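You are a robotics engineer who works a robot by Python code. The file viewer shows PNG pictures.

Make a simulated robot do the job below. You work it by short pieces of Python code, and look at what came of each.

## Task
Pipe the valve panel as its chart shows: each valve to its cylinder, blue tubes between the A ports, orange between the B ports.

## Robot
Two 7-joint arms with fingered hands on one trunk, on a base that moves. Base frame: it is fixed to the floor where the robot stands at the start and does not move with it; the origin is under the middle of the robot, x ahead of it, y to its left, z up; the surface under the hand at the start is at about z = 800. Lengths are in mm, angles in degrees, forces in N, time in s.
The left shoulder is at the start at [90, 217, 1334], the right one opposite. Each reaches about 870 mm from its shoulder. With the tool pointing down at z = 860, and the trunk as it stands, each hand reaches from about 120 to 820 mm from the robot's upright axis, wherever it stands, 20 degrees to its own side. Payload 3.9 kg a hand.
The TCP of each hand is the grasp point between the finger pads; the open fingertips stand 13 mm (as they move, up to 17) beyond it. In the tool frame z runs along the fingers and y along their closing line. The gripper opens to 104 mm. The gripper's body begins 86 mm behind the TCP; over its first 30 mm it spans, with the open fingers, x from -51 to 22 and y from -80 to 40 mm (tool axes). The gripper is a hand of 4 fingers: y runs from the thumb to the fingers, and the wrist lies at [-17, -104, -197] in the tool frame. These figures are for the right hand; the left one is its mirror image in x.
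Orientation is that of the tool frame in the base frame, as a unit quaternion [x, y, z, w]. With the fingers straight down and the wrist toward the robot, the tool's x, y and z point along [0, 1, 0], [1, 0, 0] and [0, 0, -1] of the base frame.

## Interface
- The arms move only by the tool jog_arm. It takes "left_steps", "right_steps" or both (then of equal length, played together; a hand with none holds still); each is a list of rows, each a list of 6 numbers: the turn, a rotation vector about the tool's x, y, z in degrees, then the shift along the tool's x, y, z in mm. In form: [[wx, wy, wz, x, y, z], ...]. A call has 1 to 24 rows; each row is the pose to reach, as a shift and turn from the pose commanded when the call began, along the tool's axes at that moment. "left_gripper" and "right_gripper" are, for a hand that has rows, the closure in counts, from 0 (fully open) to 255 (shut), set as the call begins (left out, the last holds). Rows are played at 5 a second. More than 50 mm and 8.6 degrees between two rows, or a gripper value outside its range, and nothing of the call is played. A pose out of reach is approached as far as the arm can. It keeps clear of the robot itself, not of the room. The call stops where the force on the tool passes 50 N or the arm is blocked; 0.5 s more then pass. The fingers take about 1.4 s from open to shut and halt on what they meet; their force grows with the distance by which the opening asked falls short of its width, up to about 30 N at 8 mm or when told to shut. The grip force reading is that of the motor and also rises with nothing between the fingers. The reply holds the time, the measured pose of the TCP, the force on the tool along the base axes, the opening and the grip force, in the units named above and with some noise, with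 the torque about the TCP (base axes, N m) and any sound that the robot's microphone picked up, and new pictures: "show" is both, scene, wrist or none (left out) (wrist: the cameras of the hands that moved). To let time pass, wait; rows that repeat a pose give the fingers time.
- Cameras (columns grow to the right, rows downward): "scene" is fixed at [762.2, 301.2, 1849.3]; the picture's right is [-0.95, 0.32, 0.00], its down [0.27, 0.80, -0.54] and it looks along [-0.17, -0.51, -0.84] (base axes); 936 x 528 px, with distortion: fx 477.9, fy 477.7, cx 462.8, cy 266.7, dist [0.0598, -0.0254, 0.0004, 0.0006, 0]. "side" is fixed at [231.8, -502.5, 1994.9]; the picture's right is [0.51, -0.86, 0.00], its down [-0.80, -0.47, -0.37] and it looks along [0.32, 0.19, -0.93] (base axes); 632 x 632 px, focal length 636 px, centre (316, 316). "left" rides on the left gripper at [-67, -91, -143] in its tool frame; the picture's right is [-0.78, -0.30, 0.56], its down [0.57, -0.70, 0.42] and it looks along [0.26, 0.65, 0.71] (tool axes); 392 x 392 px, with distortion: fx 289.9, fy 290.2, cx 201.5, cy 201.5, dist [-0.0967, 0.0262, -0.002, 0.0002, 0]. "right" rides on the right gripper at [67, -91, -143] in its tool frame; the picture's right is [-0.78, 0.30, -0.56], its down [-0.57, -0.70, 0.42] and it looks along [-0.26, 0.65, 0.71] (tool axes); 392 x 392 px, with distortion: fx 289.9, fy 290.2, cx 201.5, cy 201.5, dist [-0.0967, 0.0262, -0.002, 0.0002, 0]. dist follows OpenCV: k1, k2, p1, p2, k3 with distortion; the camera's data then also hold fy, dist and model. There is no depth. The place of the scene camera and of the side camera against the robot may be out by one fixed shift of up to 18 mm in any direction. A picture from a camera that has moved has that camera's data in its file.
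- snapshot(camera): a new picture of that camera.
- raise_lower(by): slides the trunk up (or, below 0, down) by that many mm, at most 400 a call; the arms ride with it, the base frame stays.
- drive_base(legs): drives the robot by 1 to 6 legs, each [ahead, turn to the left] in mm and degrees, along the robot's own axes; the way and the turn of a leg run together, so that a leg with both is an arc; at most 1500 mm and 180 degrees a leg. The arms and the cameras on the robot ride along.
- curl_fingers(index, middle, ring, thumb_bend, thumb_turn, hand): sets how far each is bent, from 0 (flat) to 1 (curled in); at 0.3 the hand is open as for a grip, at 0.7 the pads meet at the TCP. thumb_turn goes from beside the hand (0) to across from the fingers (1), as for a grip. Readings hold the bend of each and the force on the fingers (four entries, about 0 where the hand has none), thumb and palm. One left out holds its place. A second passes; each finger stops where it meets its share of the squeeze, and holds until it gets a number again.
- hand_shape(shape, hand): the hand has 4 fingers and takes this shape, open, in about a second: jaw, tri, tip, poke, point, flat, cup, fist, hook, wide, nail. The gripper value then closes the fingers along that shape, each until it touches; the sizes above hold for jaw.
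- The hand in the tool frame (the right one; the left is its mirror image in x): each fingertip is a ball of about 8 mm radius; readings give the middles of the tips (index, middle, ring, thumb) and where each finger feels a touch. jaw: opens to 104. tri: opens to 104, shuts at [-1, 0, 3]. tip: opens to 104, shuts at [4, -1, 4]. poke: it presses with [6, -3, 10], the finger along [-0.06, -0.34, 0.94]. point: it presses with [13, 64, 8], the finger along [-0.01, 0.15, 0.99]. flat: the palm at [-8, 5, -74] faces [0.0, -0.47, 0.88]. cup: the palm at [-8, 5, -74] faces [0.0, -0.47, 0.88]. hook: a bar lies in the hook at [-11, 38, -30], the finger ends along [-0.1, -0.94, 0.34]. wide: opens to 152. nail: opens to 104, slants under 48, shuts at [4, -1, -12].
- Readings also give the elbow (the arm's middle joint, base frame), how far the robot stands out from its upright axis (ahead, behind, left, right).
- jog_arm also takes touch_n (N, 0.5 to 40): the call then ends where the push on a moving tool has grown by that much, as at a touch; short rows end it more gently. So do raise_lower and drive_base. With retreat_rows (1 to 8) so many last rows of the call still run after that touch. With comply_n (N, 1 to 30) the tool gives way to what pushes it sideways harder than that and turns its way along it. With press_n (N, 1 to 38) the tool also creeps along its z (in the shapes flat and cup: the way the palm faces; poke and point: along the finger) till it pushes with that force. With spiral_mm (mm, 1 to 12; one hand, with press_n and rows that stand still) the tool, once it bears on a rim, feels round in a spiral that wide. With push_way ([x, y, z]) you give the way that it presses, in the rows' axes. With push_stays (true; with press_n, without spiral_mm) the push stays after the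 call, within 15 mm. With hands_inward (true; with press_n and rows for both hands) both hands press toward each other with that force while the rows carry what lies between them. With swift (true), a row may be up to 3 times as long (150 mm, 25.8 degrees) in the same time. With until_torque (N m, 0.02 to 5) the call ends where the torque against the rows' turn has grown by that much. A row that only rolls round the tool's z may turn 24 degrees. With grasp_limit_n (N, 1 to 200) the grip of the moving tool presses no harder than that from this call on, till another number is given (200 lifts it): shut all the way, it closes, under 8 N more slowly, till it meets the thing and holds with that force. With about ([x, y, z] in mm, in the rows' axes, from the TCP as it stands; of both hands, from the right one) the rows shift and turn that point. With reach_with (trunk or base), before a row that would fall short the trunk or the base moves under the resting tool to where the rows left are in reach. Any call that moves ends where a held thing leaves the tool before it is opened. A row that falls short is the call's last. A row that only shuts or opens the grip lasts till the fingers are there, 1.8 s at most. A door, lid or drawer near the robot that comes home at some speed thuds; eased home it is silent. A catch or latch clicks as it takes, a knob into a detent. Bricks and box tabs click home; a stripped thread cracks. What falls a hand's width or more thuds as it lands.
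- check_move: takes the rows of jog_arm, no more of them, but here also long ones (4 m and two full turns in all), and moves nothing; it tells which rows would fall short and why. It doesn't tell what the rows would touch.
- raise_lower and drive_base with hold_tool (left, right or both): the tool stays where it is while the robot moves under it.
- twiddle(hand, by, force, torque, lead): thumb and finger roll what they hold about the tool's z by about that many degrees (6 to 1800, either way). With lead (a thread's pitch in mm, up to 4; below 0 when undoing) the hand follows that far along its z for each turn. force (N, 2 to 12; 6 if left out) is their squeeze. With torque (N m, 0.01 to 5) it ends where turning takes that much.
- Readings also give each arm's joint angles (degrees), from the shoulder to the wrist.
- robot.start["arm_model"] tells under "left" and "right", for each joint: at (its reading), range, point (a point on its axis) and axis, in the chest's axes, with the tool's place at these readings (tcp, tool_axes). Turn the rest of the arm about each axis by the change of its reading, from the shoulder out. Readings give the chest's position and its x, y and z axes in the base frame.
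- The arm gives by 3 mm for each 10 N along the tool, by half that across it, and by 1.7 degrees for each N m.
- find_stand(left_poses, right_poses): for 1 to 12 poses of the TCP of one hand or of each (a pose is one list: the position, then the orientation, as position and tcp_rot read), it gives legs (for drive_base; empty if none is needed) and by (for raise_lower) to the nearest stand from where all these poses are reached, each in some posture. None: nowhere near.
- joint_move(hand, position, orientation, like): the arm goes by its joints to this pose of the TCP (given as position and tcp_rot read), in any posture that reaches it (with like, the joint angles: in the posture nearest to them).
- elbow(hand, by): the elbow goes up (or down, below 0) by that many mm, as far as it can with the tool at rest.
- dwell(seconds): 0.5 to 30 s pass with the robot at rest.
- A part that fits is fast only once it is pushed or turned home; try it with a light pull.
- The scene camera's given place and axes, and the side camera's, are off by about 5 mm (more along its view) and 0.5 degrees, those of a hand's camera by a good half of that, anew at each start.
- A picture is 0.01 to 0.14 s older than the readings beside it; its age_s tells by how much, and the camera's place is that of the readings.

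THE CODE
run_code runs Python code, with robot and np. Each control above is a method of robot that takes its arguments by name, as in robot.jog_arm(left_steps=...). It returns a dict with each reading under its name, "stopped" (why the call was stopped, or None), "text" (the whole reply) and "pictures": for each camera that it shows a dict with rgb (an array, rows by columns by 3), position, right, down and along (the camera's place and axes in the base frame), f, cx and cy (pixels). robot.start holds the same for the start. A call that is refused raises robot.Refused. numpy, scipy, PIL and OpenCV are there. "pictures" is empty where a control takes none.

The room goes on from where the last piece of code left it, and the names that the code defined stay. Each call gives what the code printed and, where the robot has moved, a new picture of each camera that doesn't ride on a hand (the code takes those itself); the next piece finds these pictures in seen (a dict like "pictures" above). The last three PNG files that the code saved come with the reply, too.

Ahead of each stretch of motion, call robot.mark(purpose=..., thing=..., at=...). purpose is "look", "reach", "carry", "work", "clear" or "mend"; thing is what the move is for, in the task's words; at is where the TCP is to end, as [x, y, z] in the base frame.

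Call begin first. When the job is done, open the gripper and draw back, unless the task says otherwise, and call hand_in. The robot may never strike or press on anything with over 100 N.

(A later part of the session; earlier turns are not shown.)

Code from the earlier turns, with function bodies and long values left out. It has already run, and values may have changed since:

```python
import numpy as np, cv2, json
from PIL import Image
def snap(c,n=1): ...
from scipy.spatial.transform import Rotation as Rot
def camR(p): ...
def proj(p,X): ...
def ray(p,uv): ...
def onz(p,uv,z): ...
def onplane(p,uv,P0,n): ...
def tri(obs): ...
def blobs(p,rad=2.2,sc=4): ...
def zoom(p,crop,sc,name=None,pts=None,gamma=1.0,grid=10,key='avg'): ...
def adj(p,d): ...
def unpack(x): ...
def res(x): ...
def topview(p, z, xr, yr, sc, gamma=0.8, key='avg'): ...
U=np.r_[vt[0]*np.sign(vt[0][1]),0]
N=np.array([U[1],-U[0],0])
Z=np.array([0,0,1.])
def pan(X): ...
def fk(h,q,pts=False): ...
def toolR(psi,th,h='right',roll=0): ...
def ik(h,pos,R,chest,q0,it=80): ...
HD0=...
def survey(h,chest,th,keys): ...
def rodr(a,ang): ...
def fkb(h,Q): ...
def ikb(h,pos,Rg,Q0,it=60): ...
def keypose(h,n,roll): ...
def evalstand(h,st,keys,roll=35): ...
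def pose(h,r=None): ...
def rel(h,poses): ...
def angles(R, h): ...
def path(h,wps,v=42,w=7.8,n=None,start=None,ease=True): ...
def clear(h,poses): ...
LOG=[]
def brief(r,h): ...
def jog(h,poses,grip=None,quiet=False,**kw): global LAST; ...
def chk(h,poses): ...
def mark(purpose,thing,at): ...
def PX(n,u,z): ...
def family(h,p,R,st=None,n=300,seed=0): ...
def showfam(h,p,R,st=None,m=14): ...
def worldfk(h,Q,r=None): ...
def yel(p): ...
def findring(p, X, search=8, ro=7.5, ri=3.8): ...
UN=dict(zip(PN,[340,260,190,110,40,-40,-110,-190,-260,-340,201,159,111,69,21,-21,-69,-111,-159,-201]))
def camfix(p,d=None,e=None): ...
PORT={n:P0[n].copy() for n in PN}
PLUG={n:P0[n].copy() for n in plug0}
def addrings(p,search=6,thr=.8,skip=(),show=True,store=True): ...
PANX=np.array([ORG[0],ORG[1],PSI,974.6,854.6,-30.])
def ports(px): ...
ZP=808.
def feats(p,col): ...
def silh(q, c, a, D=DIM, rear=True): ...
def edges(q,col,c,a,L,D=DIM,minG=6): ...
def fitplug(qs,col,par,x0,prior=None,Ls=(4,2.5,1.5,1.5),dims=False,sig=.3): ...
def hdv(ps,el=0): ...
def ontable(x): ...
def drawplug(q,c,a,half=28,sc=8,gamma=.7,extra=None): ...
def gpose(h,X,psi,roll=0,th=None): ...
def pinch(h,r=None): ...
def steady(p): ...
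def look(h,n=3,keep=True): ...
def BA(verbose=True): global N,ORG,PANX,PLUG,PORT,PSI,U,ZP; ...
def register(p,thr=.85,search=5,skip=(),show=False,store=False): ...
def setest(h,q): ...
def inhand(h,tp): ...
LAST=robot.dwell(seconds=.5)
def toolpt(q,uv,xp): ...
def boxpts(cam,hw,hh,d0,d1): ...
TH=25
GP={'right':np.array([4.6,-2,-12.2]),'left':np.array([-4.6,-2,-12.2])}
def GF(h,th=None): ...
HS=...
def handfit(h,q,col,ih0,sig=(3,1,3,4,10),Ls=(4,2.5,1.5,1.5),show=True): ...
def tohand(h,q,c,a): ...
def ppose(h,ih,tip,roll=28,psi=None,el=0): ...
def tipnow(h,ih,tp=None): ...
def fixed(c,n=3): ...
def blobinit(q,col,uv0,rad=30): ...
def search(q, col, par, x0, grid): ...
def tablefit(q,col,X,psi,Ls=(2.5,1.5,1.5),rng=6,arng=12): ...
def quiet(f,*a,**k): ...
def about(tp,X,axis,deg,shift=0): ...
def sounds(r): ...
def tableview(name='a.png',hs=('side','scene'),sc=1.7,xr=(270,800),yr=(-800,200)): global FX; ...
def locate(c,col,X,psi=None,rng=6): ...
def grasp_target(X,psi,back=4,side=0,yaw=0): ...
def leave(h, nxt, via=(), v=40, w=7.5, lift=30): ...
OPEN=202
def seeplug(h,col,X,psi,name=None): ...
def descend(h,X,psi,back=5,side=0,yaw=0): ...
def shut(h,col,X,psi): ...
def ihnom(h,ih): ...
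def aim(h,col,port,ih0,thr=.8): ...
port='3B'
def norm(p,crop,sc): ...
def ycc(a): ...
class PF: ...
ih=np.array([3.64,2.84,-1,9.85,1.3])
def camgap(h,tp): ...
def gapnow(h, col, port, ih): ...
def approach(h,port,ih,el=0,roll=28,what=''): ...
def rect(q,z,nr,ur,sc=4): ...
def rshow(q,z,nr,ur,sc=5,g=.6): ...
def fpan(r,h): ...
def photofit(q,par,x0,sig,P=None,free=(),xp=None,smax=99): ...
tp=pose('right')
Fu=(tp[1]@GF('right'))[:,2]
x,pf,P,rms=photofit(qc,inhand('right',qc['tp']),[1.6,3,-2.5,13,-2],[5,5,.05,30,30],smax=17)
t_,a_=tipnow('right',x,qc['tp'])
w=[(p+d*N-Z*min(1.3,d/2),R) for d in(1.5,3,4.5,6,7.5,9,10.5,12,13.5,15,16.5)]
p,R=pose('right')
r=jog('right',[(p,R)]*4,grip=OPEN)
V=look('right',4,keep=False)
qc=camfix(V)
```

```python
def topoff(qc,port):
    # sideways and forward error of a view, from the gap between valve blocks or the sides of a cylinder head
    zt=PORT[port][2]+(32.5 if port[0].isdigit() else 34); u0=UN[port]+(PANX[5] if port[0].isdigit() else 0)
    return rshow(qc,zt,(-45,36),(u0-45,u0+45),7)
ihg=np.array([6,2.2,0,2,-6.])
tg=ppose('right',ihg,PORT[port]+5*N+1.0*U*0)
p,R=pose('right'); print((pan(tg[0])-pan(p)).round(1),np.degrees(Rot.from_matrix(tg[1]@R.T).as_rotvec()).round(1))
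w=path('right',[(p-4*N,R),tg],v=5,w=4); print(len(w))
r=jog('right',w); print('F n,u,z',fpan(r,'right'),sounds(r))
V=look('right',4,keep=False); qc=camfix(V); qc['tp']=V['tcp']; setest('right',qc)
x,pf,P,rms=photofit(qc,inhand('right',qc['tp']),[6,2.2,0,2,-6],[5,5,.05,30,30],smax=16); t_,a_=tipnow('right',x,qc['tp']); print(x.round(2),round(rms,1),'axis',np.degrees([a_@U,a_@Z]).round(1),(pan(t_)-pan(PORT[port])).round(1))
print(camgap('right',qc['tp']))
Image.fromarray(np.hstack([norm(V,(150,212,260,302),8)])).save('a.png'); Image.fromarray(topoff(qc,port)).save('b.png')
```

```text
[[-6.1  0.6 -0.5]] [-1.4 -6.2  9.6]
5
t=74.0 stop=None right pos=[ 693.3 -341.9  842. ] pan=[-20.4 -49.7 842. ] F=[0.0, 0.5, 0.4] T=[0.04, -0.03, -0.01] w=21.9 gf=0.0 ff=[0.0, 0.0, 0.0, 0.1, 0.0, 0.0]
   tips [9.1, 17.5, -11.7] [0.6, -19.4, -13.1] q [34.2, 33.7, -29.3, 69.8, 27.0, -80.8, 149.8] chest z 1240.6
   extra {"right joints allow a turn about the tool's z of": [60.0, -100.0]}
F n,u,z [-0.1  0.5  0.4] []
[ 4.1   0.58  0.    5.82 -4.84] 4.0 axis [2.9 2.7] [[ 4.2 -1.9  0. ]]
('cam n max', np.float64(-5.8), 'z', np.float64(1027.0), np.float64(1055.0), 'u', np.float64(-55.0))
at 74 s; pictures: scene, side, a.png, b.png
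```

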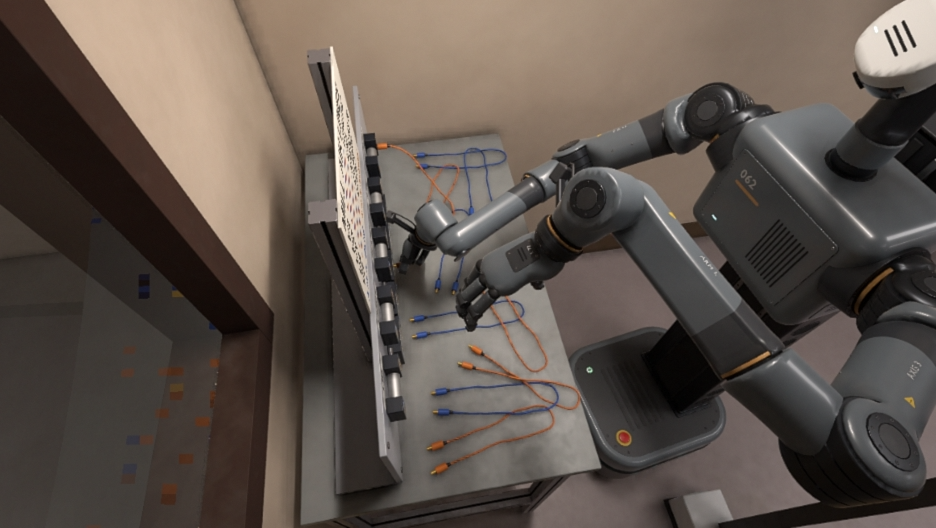

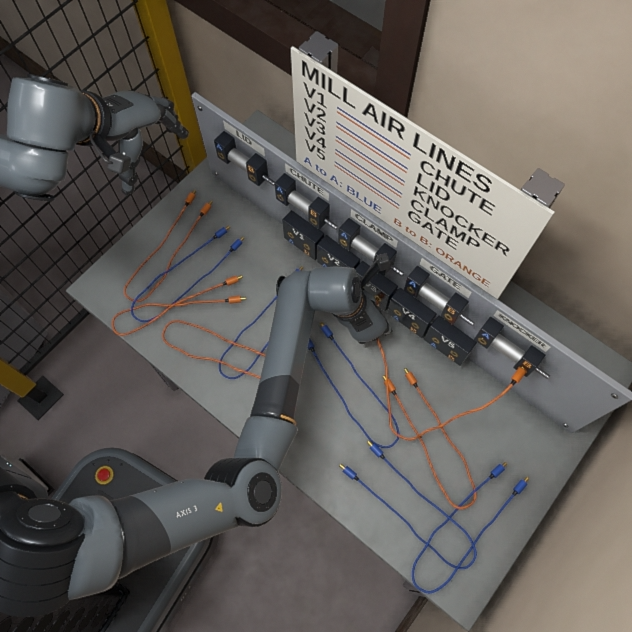

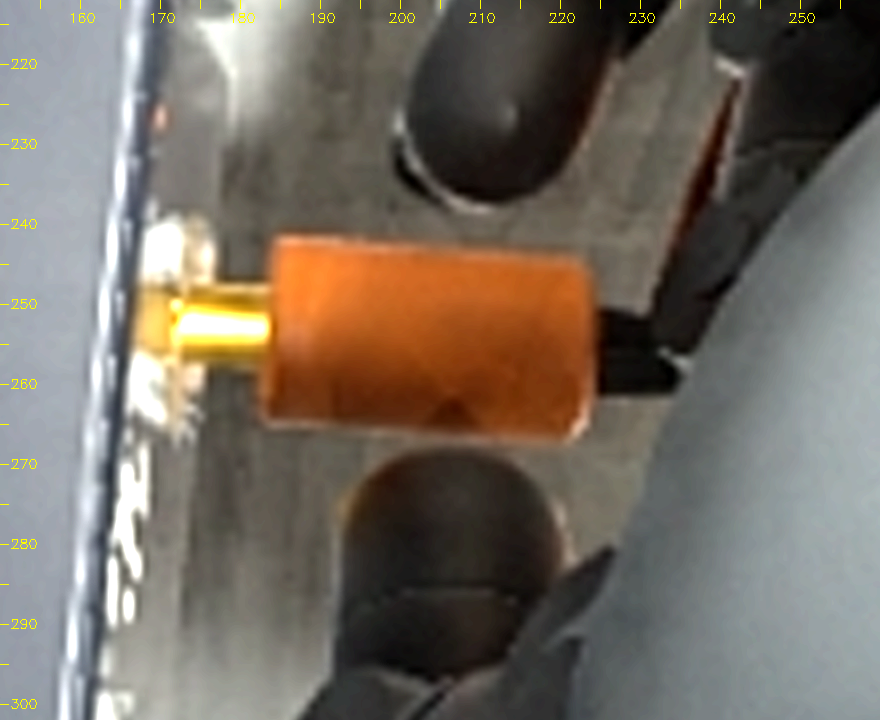

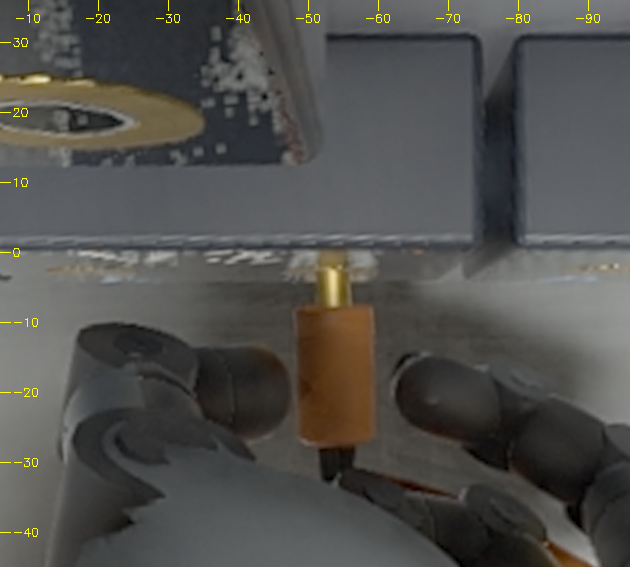

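```python
p,R=pose('right')
r=jog('right',[(p-1.7*N,R)],quiet=True); p,R=pose('right')
r=jog('right',[(p,R)]*3,grip=255,grasp_limit_n=26); print('F n,u,z',fpan(r,'right'))
V=look('right',3,keep=False); qc=camfix(V); qc['tp']=V['tcp']; setest('right',qc)
x,pf,P,rms=photofit(qc,inhand('right',qc['tp']),[6,2.2,0,3,-5],[5,5,.05,30,30],smax=16); t_,a_=tipnow('right',x,qc['tp']); print(x.round(2),round(rms,1),'axis',np.degrees([a_@U,a_@Z]).round(1),(pan(t_)-pan(PORT[port])).round(1))
im1=norm(V,(150,212,260,302),7)
p,R=pose('right'); Fl=(R@GF('right'))[:,1]; Fl=Fl-N*(Fl@N)
w=[(p+d*N+Fl*min(3.6,.3*d),R) for d in np.arange(1.5,22,1.5)]
mark('work','orange tube plug into V3 B',p+7*N)
r=jog('right',w,touch_n=19); print('F n,u,z',fpan(r,'right'),sounds(r))
V=look('right',3,keep=False); qc=camfix(V); qc['tp']=V['tcp']; setest('right',qc)
print(camgap('right',qc['tp']))
Image.fromarray(np.hstack([im1,norm(V,(150,212,260,302),7)])).save('a.png')
```

```text
t=76.3 stop=None right pos=[ 692.4 -340.4  841. ] pan=[-21.5 -48.3 841. ] F=[1.1, -2.1, 0.6] T=[0.06, 0.06, -0.08] w=5.8 gf=25.6 ff=[22.7, 0.0, 0.1, 0.0, 22.2, 0.0]
   tips [8.6, 6.8, -11.6] [0.3, -14.6, -13.8] q [34.0, 33.6, -29.2, 70.0, 27.0, -80.9, 149.9] chest z 1240.6
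   extra {'left_mean force': [0.25, -0.07, -0.1], 'right_mean force': [0.51, -0.83, 0.24], 'right_touch': [[6.2, 4.4, -10.7], None, None, [0.2, -9.5, -12.6]], "right joints allow a turn about the tool's z of": [60.0, -100.0]}
F n,u,z [ 0.6 -0.7  0.2]
[ 4.07  1.34 -0.    4.71 -4.07] 4.1 axis [1.2 2.9] [[ 3.4 -0.7 -1.1]]
t=79.3 stop=stopped in row 12 (right hand): the force on the tool changed by as much as was asked; the commanded pose now lies on the row's line, as far along as the tool got right pos=[ 697.3 -343.2  841.7] pan=[-16.2 -50.4 841.7] F=[-7.7, -2.0, 2.6] T=[0.0, -0.04, -0.1] w=5.4 gf=25.5 ff=[26.7, 0.1, 0.0, 0.0, 26.3, 0.1]
   tips [9.0, 7.5, -11.8] [-3.8, -12.1, -15.4] q [35.7, 32.8, -29.2, 66.9, 27.1, -80.8, 149.6] chest z 1241.1
   extra {'right_touch': [[5.8, 3.9, -12.0], None, None, [-2.4, -6.8, -15.2]], "right joints allow a turn about the tool's z of": [50.0, -100.0], 'stopped in row 12 (right hand)': "the force on the tool changed by as much as was asked; the commanded pose now lies on the row's line, as far along as the tool got"}
F n,u,z [-7.3 -3.1  2.6] []
('cam n max', np.float64(0.7), 'z', np.float64(1026.0), np.float64(1055.0), 'u', np.float64(-55.0))
at 79 s; pictures: scene, side, a.png
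```

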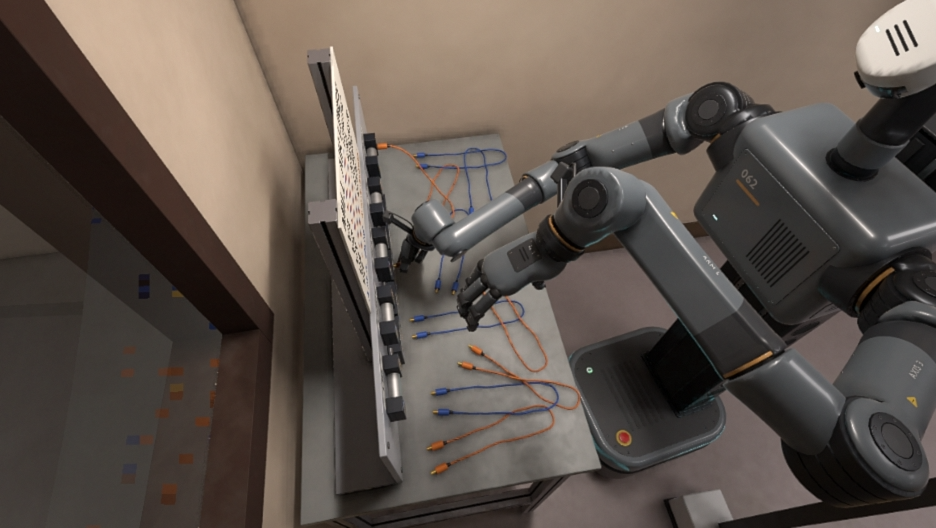

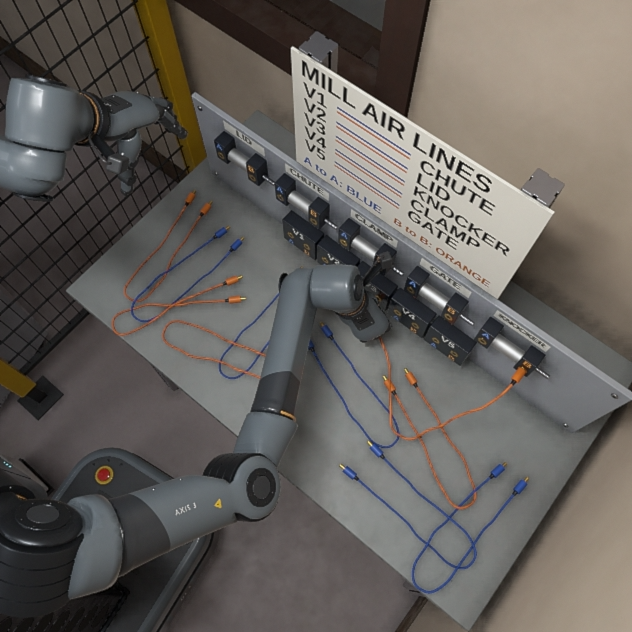

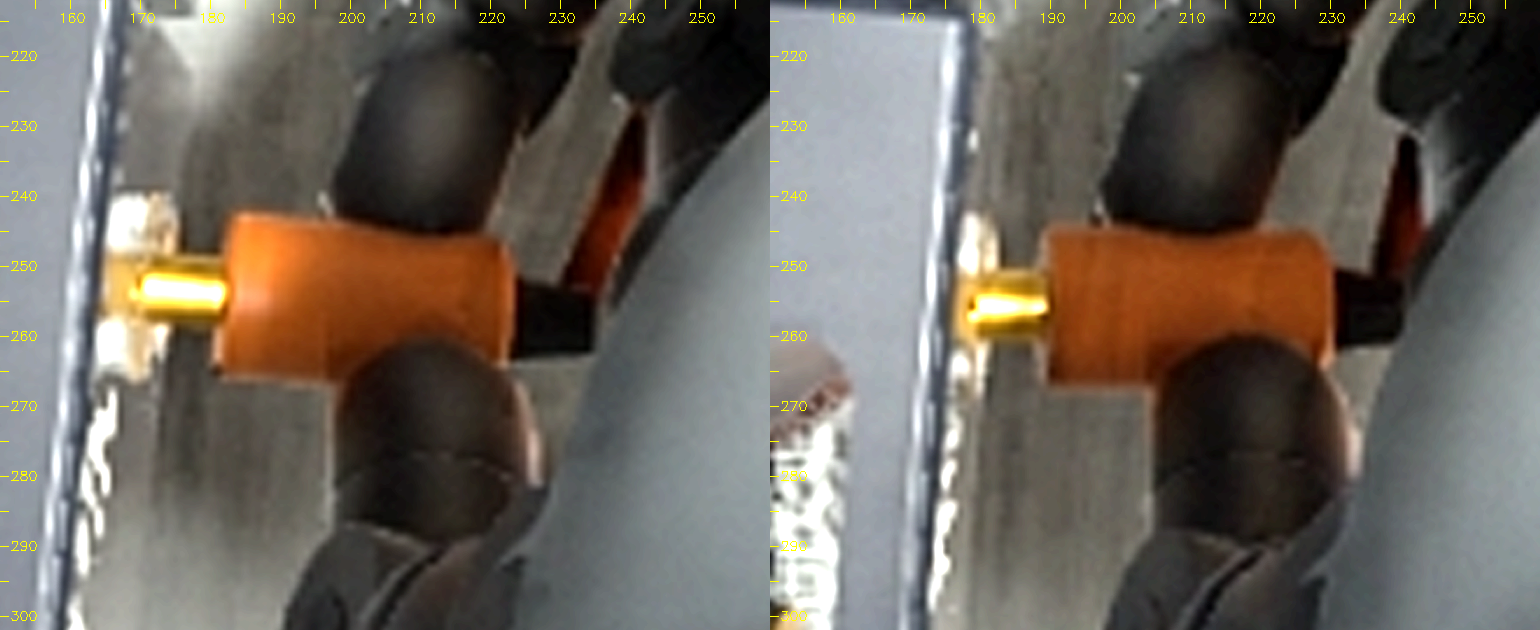

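```python
def state(h,i0,smax=15.5):
    V=look(h,3,keep=False); qc=camfix(V); qc['tp']=V['tcp']; setest(h,qc)
    x,pf,P,rms=photofit(qc,inhand(h,qc['tp']),i0,[5,5,.05,30,30],smax=smax); t_,a_=tipnow(h,x,qc['tp']); print('   fit',x.round(2),round(rms,1),'axis',np.degrees([a_@U,a_@Z]).round(1),(pan(t_)-pan(PORT[port])).round(1),camgap(h,qc['tp'])[1])
    return x,norm(V,(150,212,260,302) if h=='right' else (143,212,253,302),5)
tp=pose('right'); Fu=(tp[1]@GF('right'))[:,2]
w=[about(tp,PORT[port]+2*N,Z,-7*f,f*(2.5*N+.6*Z)) for f in(.33,.66,1,1,1)]
r=jog('right',w); print('F n,u,z',fpan(r,'right'),sounds(r))
x,im1=state('right',[0,1.3,0,10,-4]); ims=[im1]
if not sounds(r):
    p,R=pose('right')
    r=jog('right',[(p+d*N+.2*d*U,R) for d in(1.5,3,4,4,4)]); print('F n,u,z',fpan(r,'right'),sounds(r))
    x,im2=state('right',x); ims.append(im2)
Image.fromarray(np.hstack(ims)).save('a.png')
```

```text
t=80.4 stop=None right pos=[ 700.1 -342.8  841.3] pan=[-13.5 -49.5 841.3] F=[-9.4, -3.6, 1.0] T=[0.01, -0.1, -0.03] w=5.5 gf=25.9 ff=[27.2, 0.0, 0.0, 0.1, 24.5, 0.0]
   tips [9.0, 7.5, -11.8] [-5.9, -10.8, -16.0] q [37.5, 30.4, -29.0, 64.1, 25.0, -83.1, 156.1] chest z 1241.0
   extra {'left_mean force': [0.44, 0.08, 0.14], 'right_mean force': [-10.1, -3.05, 1.55], 'right_touch': [[6.1, 4.0, -13.0], None, None, [-2.3, -6.6, -15.2]], "right joints allow a turn about the tool's z of": [60.0, -110.0]}
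F n,u,z [-9.5 -4.6  1.6] []
   fit [-0.17  0.21  0.   13.33 -7.2 ] 2.9 axis [2.4 3.3] [[ 5.8 -2.5 -1.3]] 2.3
t=81.5 stop=None right pos=[ 700.3 -342.6  840.7] pan=[-13.3 -49.3 840.7] F=[-16.5, -1.5, 0.7] T=[0.02, -0.17, -0.13] w=5.7 gf=25.7 ff=[27.0, 0.0, 0.0, 0.0, 25.1, 0.0]
   tips [9.0, 7.5, -11.8] [-5.9, -10.8, -16.0] q [37.9, 30.2, -29.1, 63.1, 25.1, -82.8, 155.9] chest z 1241.7
   extra {'left_mean force': [0.42, 0.67, -0.13], 'right_mean force': [-16.28, -1.17, 0.81], 'right_touch': [[5.7, 4.7, -12.0], None, None, [-1.5, -5.4, -16.0]], "right joints allow a turn about the tool's z of": [50.0, -110.0]}
F n,u,z [-15.9  -3.6   0.8] []
   fit [ -1.52   0.86   0.     6.45 -11.49] 3.2 axis [-1.8 -3.7] [[ 5.9 -2.8 -4.4]] 3.6
at 82 s; pictures: scene, side, a.png
```

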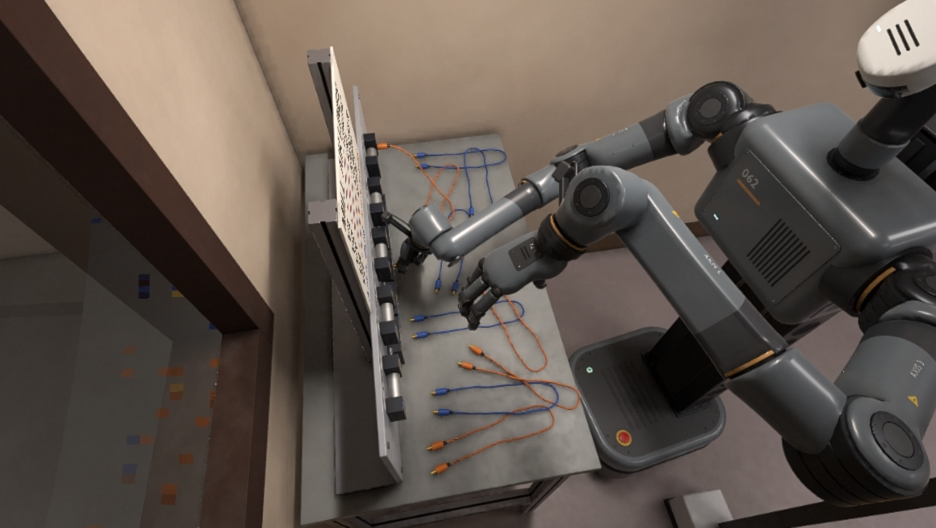

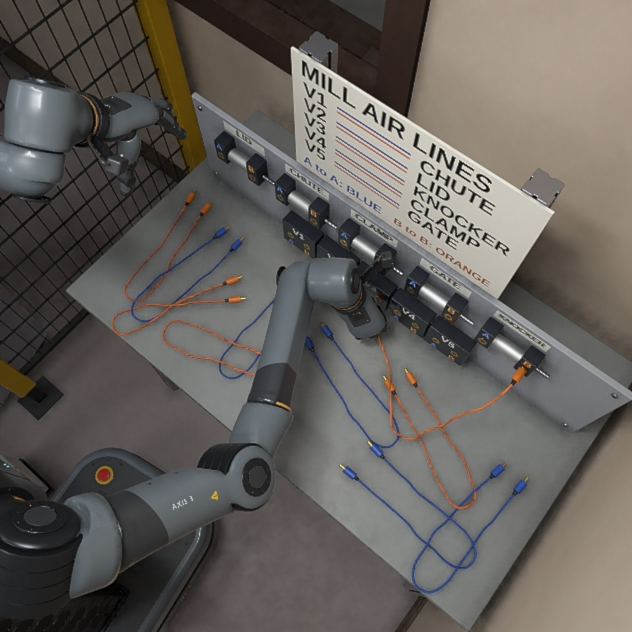

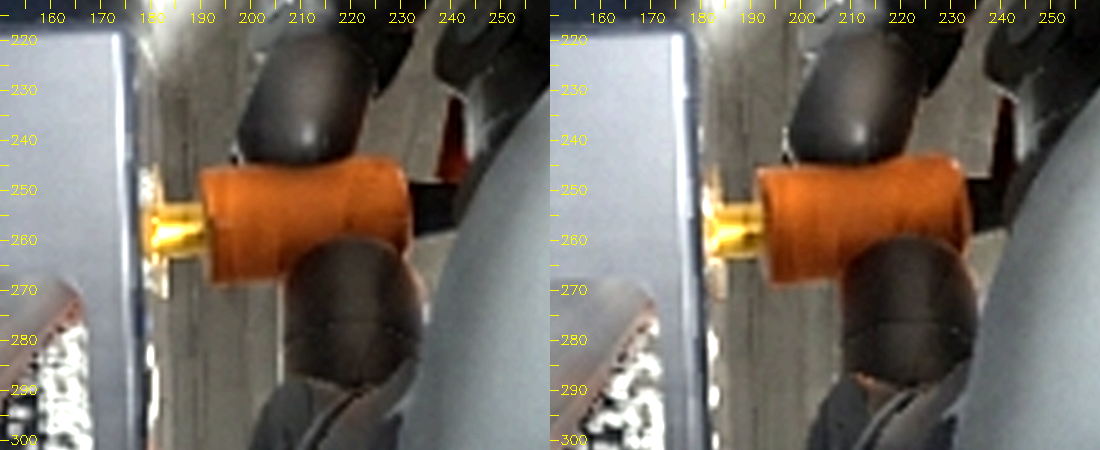

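```python
p,R=pose('right')
r=jog('right',[(p+d*N-min(.8,.3*d)*U,R) for d in np.arange(1.2,14,1.2)],touch_n=10); print('F n,u,z',fpan(r,'right'),sounds(r))
x,im2=state('right',x,smax=13); Image.fromarray(im2).save('a.png')
```

```text
t=84.3 stop=stopped in row 11 (right hand): the force on the tool changed by as much as was asked; the commanded pose now lies on the row's line, as far along as the tool got right pos=[ 706.8 -344.1  840.4] pan=[ -6.7 -49.8 840.4] F=[-11.3, 0.5, 5.5] T=[0.0, -0.06, -0.06] w=5.2 gf=26.3 ff=[27.1, 0.9, 0.0, 0.1, 27.9, 0.1]
   tips [8.3, 7.2, -13.0] [-6.1, -11.2, -15.9] q [39.4, 29.5, -29.1, 60.3, 25.2, -82.0, 155.3] chest z 1241.4
   extra {'right_touch': [[5.8, 3.3, -13.0], [-15.2, 10.9, -26.9], None, [-4.0, -6.2, -15.5]], "right joints allow a turn about the tool's z of": [40.0, -110.0], 'stopped in row 11 (right hand)': "the force on the tool changed by as much as was asked; the commanded pose now lies on the row's line, as far along as the tool got"}
F n,u,z [-11.2  -1.2   5.5] []
   fit [ -1.79   0.62   0.    11.94 -12.7 ] 3.8 axis [ 3.4 -2.6] [[11.5 -1.6 -4.2]] 10.5
at 84 s; pictures: scene, side, a.png
```

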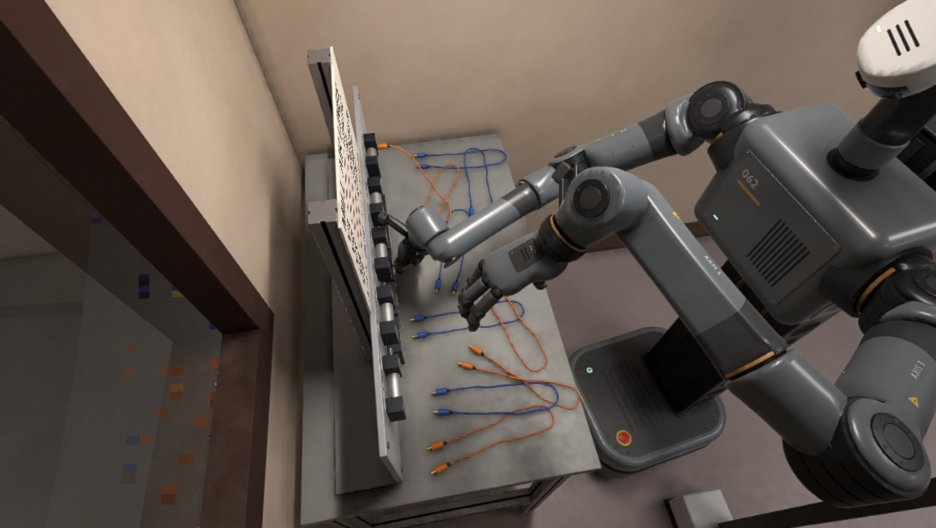

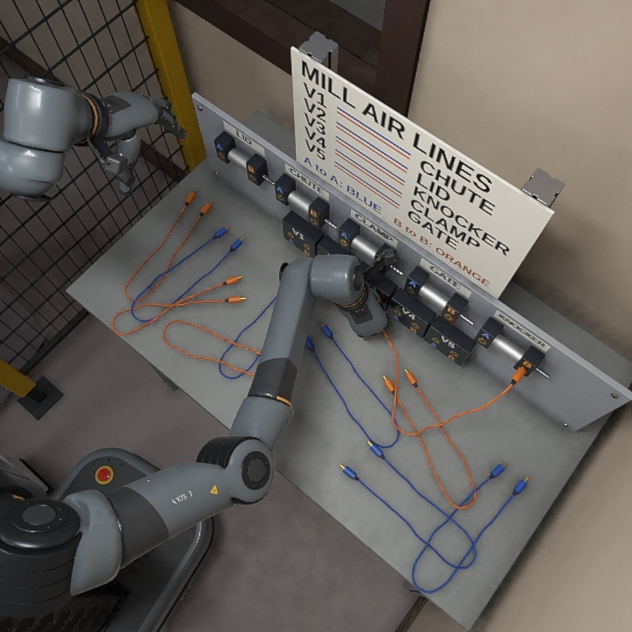

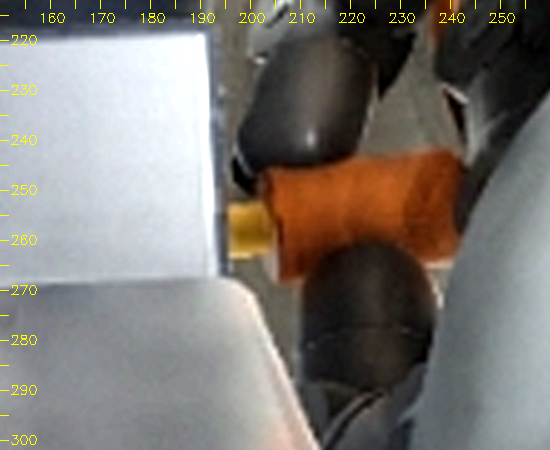

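```python
def moment(r,h,port,depth=5,du=0):
    F=np.array(r.get(h+'_mean force',r[h+'_ft_force'])); T=np.array(r[h+'_wrist_torque'])*1000
    M=T+np.cross(np.array(r[h+'_position'])+du*U-(PORT[port]+depth*N),F); B=np.c_[N,U,Z]
    print('   F n,u,z',(F@B).round(1),'moment about tip n,u,z',(M@B).round(0),sounds(r)); return F@B,M@B
p,R=pose('right')
mark('mend','orange tube plug in V3 B',p-14*N)
r=jog('right',[(p-2.5*N+1*Z,R),(p-4.5*N+2*Z,R)],quiet=True)
tg=ppose('right',np.array([6.5,2.,0,3,-5.]),PORT[port]+4*N-1.7*U+.8*Z)
p,R=pose('right')
w=[(p,R),(p-.5*N,R)]+path('right',[tg],v=5,w=4)
r=jog('right',w,grip=OPEN)
V=look('right',3,keep=False); qc=camfix(V); qc['tp']=V['tcp']; setest('right',qc)
x,im=state('right',[6.5,2,0,4,-3]); Image.fromarray(np.hstack([im,topoff(qc,port)[:450]])).save('a.png')
```

```text
t=88.2 stop=None right pos=[ 693.1 -341.3  841.1] pan=[-20.6 -49.1 841.1] F=[0.1, 0.6, -0.7] T=[0.01, -0.01, 0.03] w=22.8 gf=0.0 ff=[0.0, 0.1, 0.0, 0.0, 0.0, 0.0]
   tips [9.1, 18.7, -11.4] [0.3, -20.7, -13.3] q [34.7, 32.4, -27.6, 68.5, 26.7, -82.3, 148.6] chest z 1242.0
   extra {"right joints allow a turn about the tool's z of": [60.0, -190.0]}
   fit [ 5.72  1.63 -0.    7.55 -1.46] 3.4 axis [2.2 5. ] [[ 5.3 -0.6 -0.6]] -1.3
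at 88 s; pictures: scene, side, a.png
```

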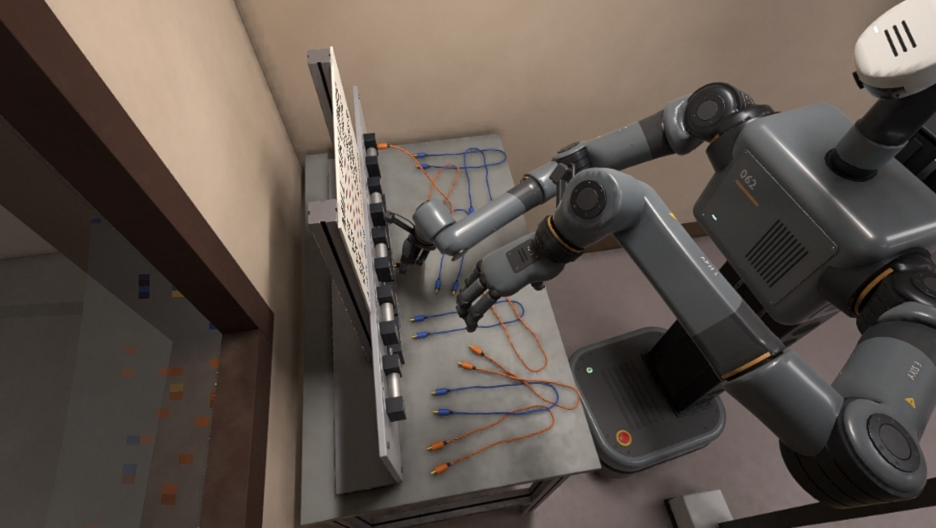

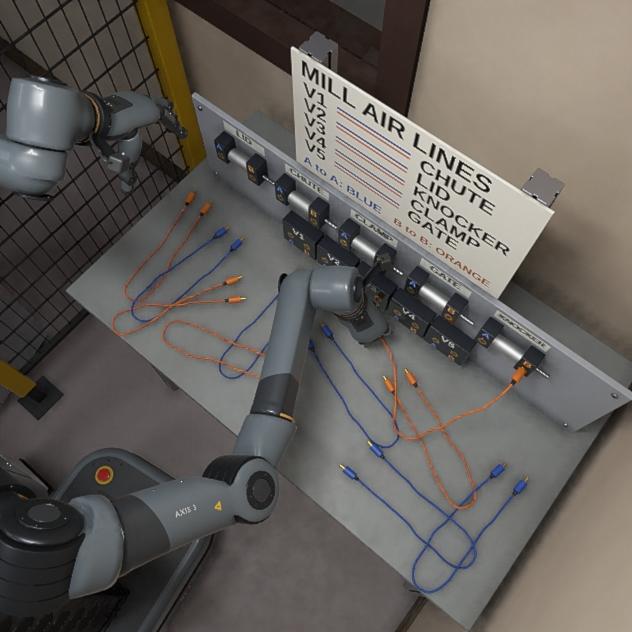

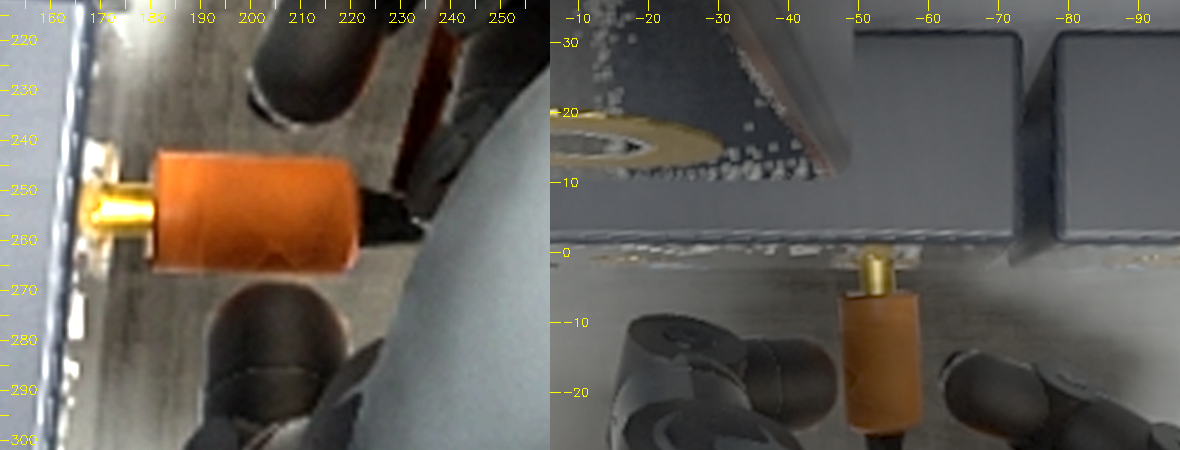

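```python
p,R=pose('right')
r=jog('right',[(p,R)]*2,grip=255,grasp_limit_n=30,quiet=True)
tp=pose('right'); tip=PORT[port]+4.5*N
def rot2(tp,X,dz,du,shift=0):
    Rr=Rot.from_rotvec(np.radians(dz*Z+du*U)).as_matrix(); return X+Rr@(tp[0]-X)+shift,Rr@tp[1]
w=[rot2(tp,tip,-2*f,4.5*f) for f in(.5,1)]+[rot2(tp,tip,-2-2*f,4.5,f*(6*N+2.5*U+1.8*Z)) for f in(.25,.5,.75,1,1,1)]
mark('work','orange tube plug into V3 B',tp[0]+9*N)
r=jog('right',w); moment(r,'right',port,du=0)
x,im=state('right',[4,1.5,0,9,-2]); Image.fromarray(np.hstack([im,topoff(camfix(look('right',2,False)),port)[:450]])).save('a.png')
```

```text
t=91.7 stop=None right pos=[ 693.2 -339.5  841.8] pan=[-20.8 -47.3 841.8] F=[-6.3, -3.6, -0.5] T=[0.07, -0.07, -0.13] w=5.0 gf=30.0 ff=[30.3, 0.0, 0.0, 0.0, 24.9, 0.1]
   tips [8.2, 8.4, -11.3] [-2.1, -12.5, -13.7] q [39.6, 30.0, -28.0, 61.7, 28.3, -86.9, 149.9] chest z 1239.6
   extra {'left_mean force': [0.07, -0.07, 0.38], 'right_mean force': [-7.13, -3.29, -1.38], 'right_touch': [[6.0, 4.3, -12.0], None, None, [0.1, -7.7, -14.1]], "right joints allow a turn about the tool's z of": [40.0, -190.0]}
   F n,u,z [-6.5 -4.3 -1.4] moment about tip n,u,z [16. -5.  6.] []
   fit [ 3.91  1.99 -0.    5.63 -4.3 ] 3.7 axis [-2.1 -3.1] [[ 4.7 -0.8 -2. ]] 15.6
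at 92 s; pictures: scene, side, a.png
```

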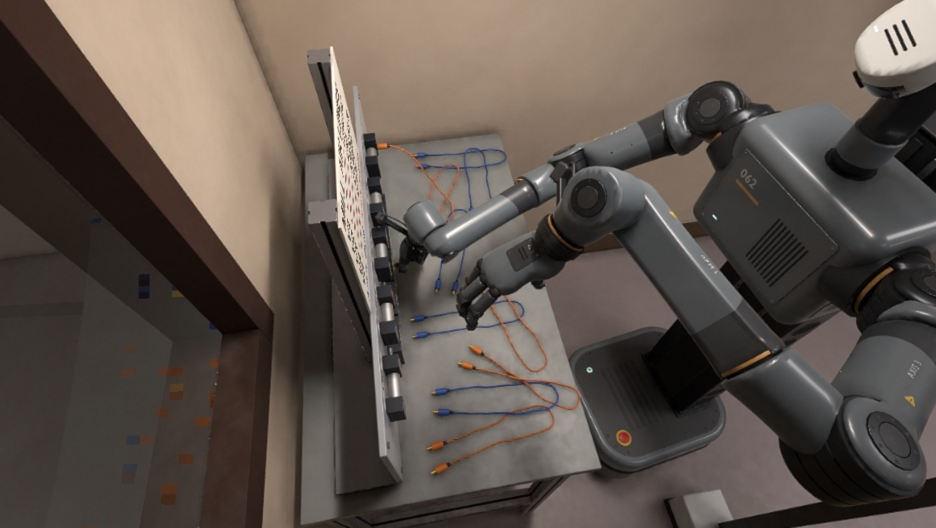

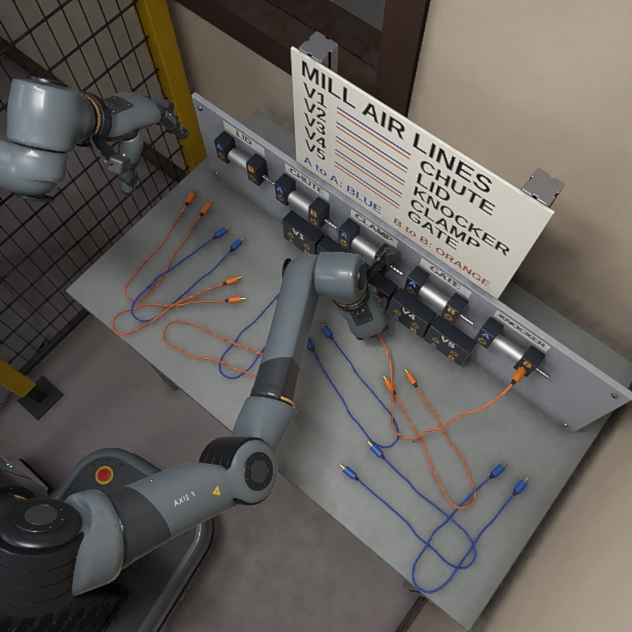

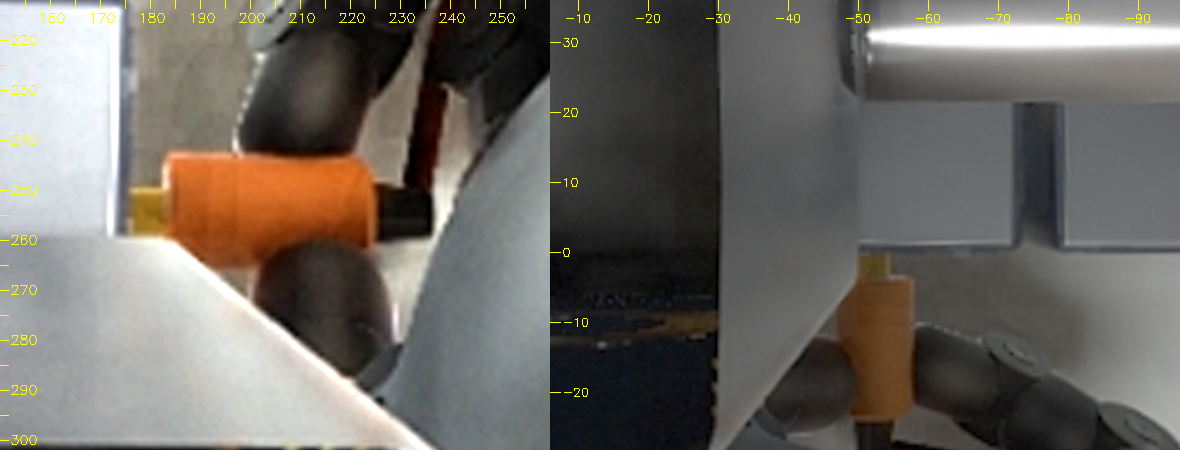

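```python
import inspect
print(port, ih if 'ih' in globals() else None)
x,im=state('right',np.array([3.9,2,-1,5.6,-4.3]))
Image.fromarray(im).save('a.png')
print(fpan(LAST,'right'),moment(LAST,'right',port))
print([l['text'][:60] for l in LOG[-3:]])
```

```text
3B [ 3.64  2.84 -1.    9.85  1.3 ]
   fit [ 3.85  1.45 -1.    5.77 -4.39] 3.5 axis [-1.9 -3.1] [[ 4.6 -0.6 -3.3]] 15.5
   F n,u,z [-6.5 -4.3 -1.4] moment about tip n,u,z [14. -3.  8.] []
[-6.5 -4.3 -1.4] (array([-6.54586991, -4.33734794, -1.38      ]), array([14.16454432, -3.20779864,  7.67686551]))
['t: 88.2\nleft_position: [586.2, -4.8, 1216.6]\nleft_tcp_rot: [', 't: 89.9\nleft_position: [587.6, -4.1, 1217.5]\nleft_tcp_rot: [', 't: 91.7\nleft_position: [585.9, -5.5, 1218.0]\nleft_tcp_rot: [']
at 92 s; pictures: a.png
```

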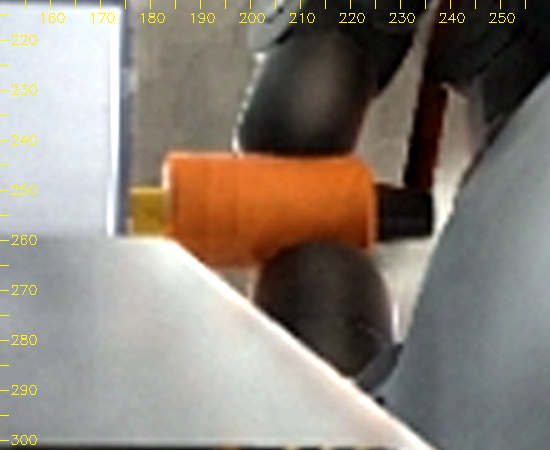

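```python
h='right'
p,R=pose(h)
mark('work','orange tube plug into V3 B',p+6*N)
w=[(p+s*(N+.15*U+.25*Z),R) for s in (1.2,2.4,3.6,4.8,6,7.2,8.4,9.6)]
r=jog(h,w,touch_n=13)
moment(r,h,port)
x,im=state('right',np.array([3.9,1.5,-1,5.7,-4.3]))
Image.fromarray(im).save('a.png')
```

```text
t=93.7 stop=None right pos=[ 700.5 -341.5  843.3] pan=[-13.3 -48.2 843.3] F=[-12.3, -4.3, -4.4] T=[0.08, -0.08, -0.16] w=4.8 gf=30.4 ff=[31.8, 0.0, 0.0, 0.0, 25.0, 0.0]
   tips [8.2, 8.4, -11.3] [-3.2, -12.4, -14.1] q [41.7, 29.4, -28.3, 58.3, 28.7, -85.9, 149.0] chest z 1240.4
   extra {'right_touch': [[6.1, 5.0, -12.1], None, None, [-0.5, -7.0, -14.0]], "right joints allow a turn about the tool's z of": [30.0, -190.0], 'heard': 'snap'}
   F n,u,z [-11.5  -6.1  -4.4] moment about tip n,u,z [  5.  -9. -16.] ['heard: snap']
   fit [ 1.14  0.91 -1.    8.54 -4.6 ] 2.6 axis [ 0.5 -2.2] [[10.1 -0.5 -1.6]] 24.4
at 94 s; pictures: scene, side, a.png
```

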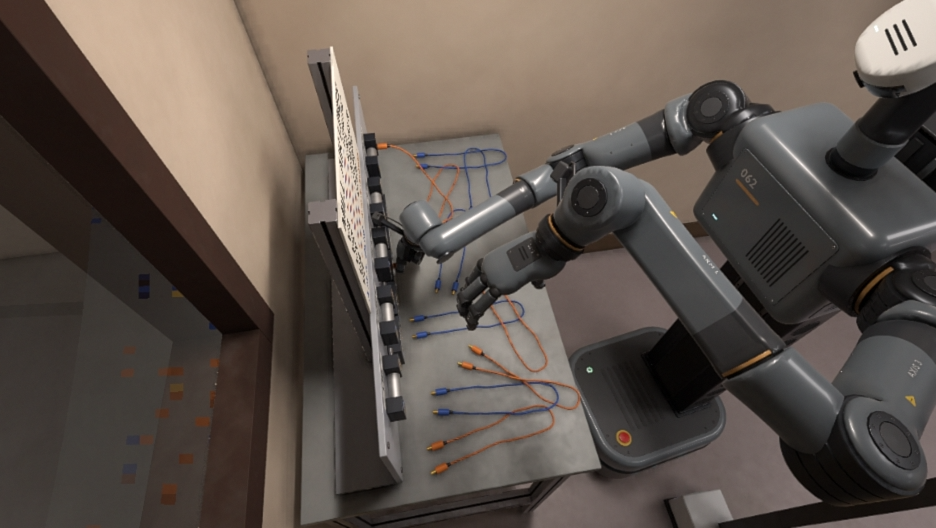

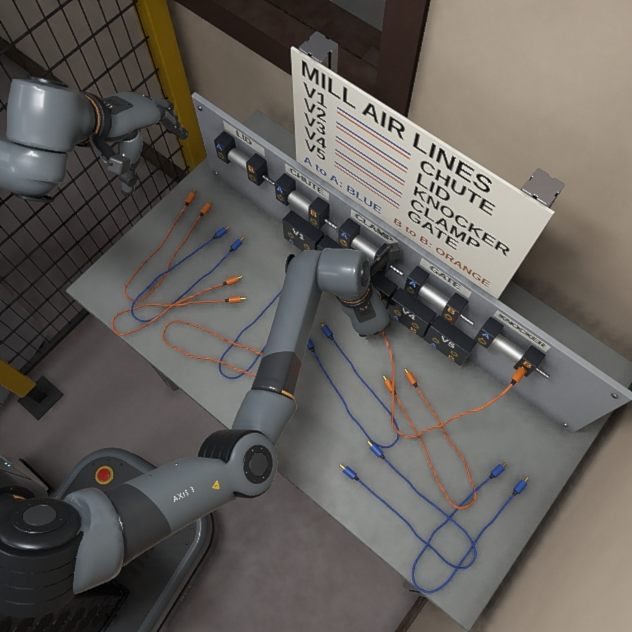

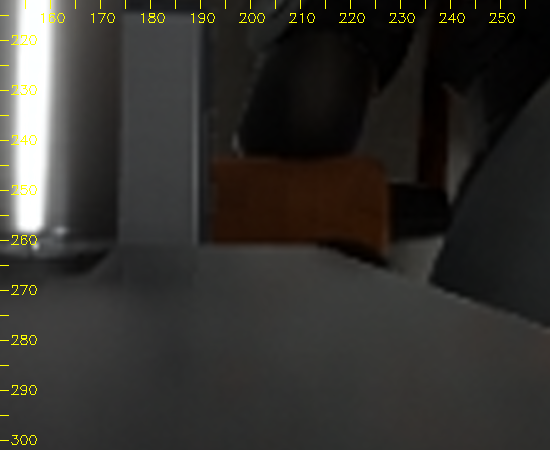

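```python
DONE={'KB':'o','3B':'o'}
tableview('a.png',hs=('side',),sc=2.2,xr=(300,760),yr=(-800,-200))
for k,col in (('O5a','o'),('O5b','o'),('B4a','b'),('B4b','b'),('B5a','b'),('B5b','b'),('B3a','b'),('B3b','b')):
    X0=PLUG[k] if k!='B4a' else np.array([460,-485,ZP])
    print(k,end=' '); X,ps=locate('side',col,X0,HD0[k],rng=9 if k=='B4a' else 6); PLUG[k]=X; HD0[k]=ps
print(HS.round(1)); print(GP,TH,OPEN)
```

```text
O5a   plug [ 617.73 -475.65   58.88] pan [ -75. -193.] [45]
O5b   plug [ 583.91 -446.86   60.96] pan [-112. -170.] [38]
B4a   plug [ 462.51 -483.58   73.79] pan [-227. -225.] [44]
B4b   plug [ 401.83 -460.88   82.27] pan [-290. -212.] [45]
B5a   plug [ 541.94 -692.22  -20.58] pan [-117. -419.] [43]
B5b   plug [ 536.59 -739.12  -14.83] pan [-115. -466.] [43]
B3a   plug [ 619.48 -286.96   63.99] pan [-102.   -7.] [40]
B3b   plug [ 583.79 -272.     19.9 ] pan [-139.    3.] [12]
[[   8.5   17.   -11.5    8. ]
 [   9.    29.   -19.     9. ]
 [  10.    40.   -42.    10. ]
 [  11.    25.   -82.    13. ]
 [   1.   -20.   -12.8    8. ]
 [   0.   -44.   -27.    11. ]
 [   0.   -52.   -58.    14. ]
 [   0.   -45.   -90.    22. ]
 [ -11.    28.   -32.     9. ]
 [ -11.     2.   -31.     9. ]
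 [ -32.    26.   -36.     9. ]
 [ -31.     0.   -37.     9. ]
 [ -36.    20.   -84.    14. ]
 [  -5.     0.  -100.    25. ]
 [ -28.     0.  -100.    23. ]
 [ -15.   -35.  -122.    36. ]
 [ -17.   -70.  -153.    40. ]
 [ -17.  -104.  -197.    52. ]
 [  70.   -98.  -151.    12. ]
 [  73.  -106.  -160.    12. ]
 [  45.   -95.  -160.     9. ]]
{'right': array([  4.6,  -2. , -12.2]), 'left': array([ -4.6,  -2. , -12.2])} 25 202
at 94 s; pictures: a.png
```

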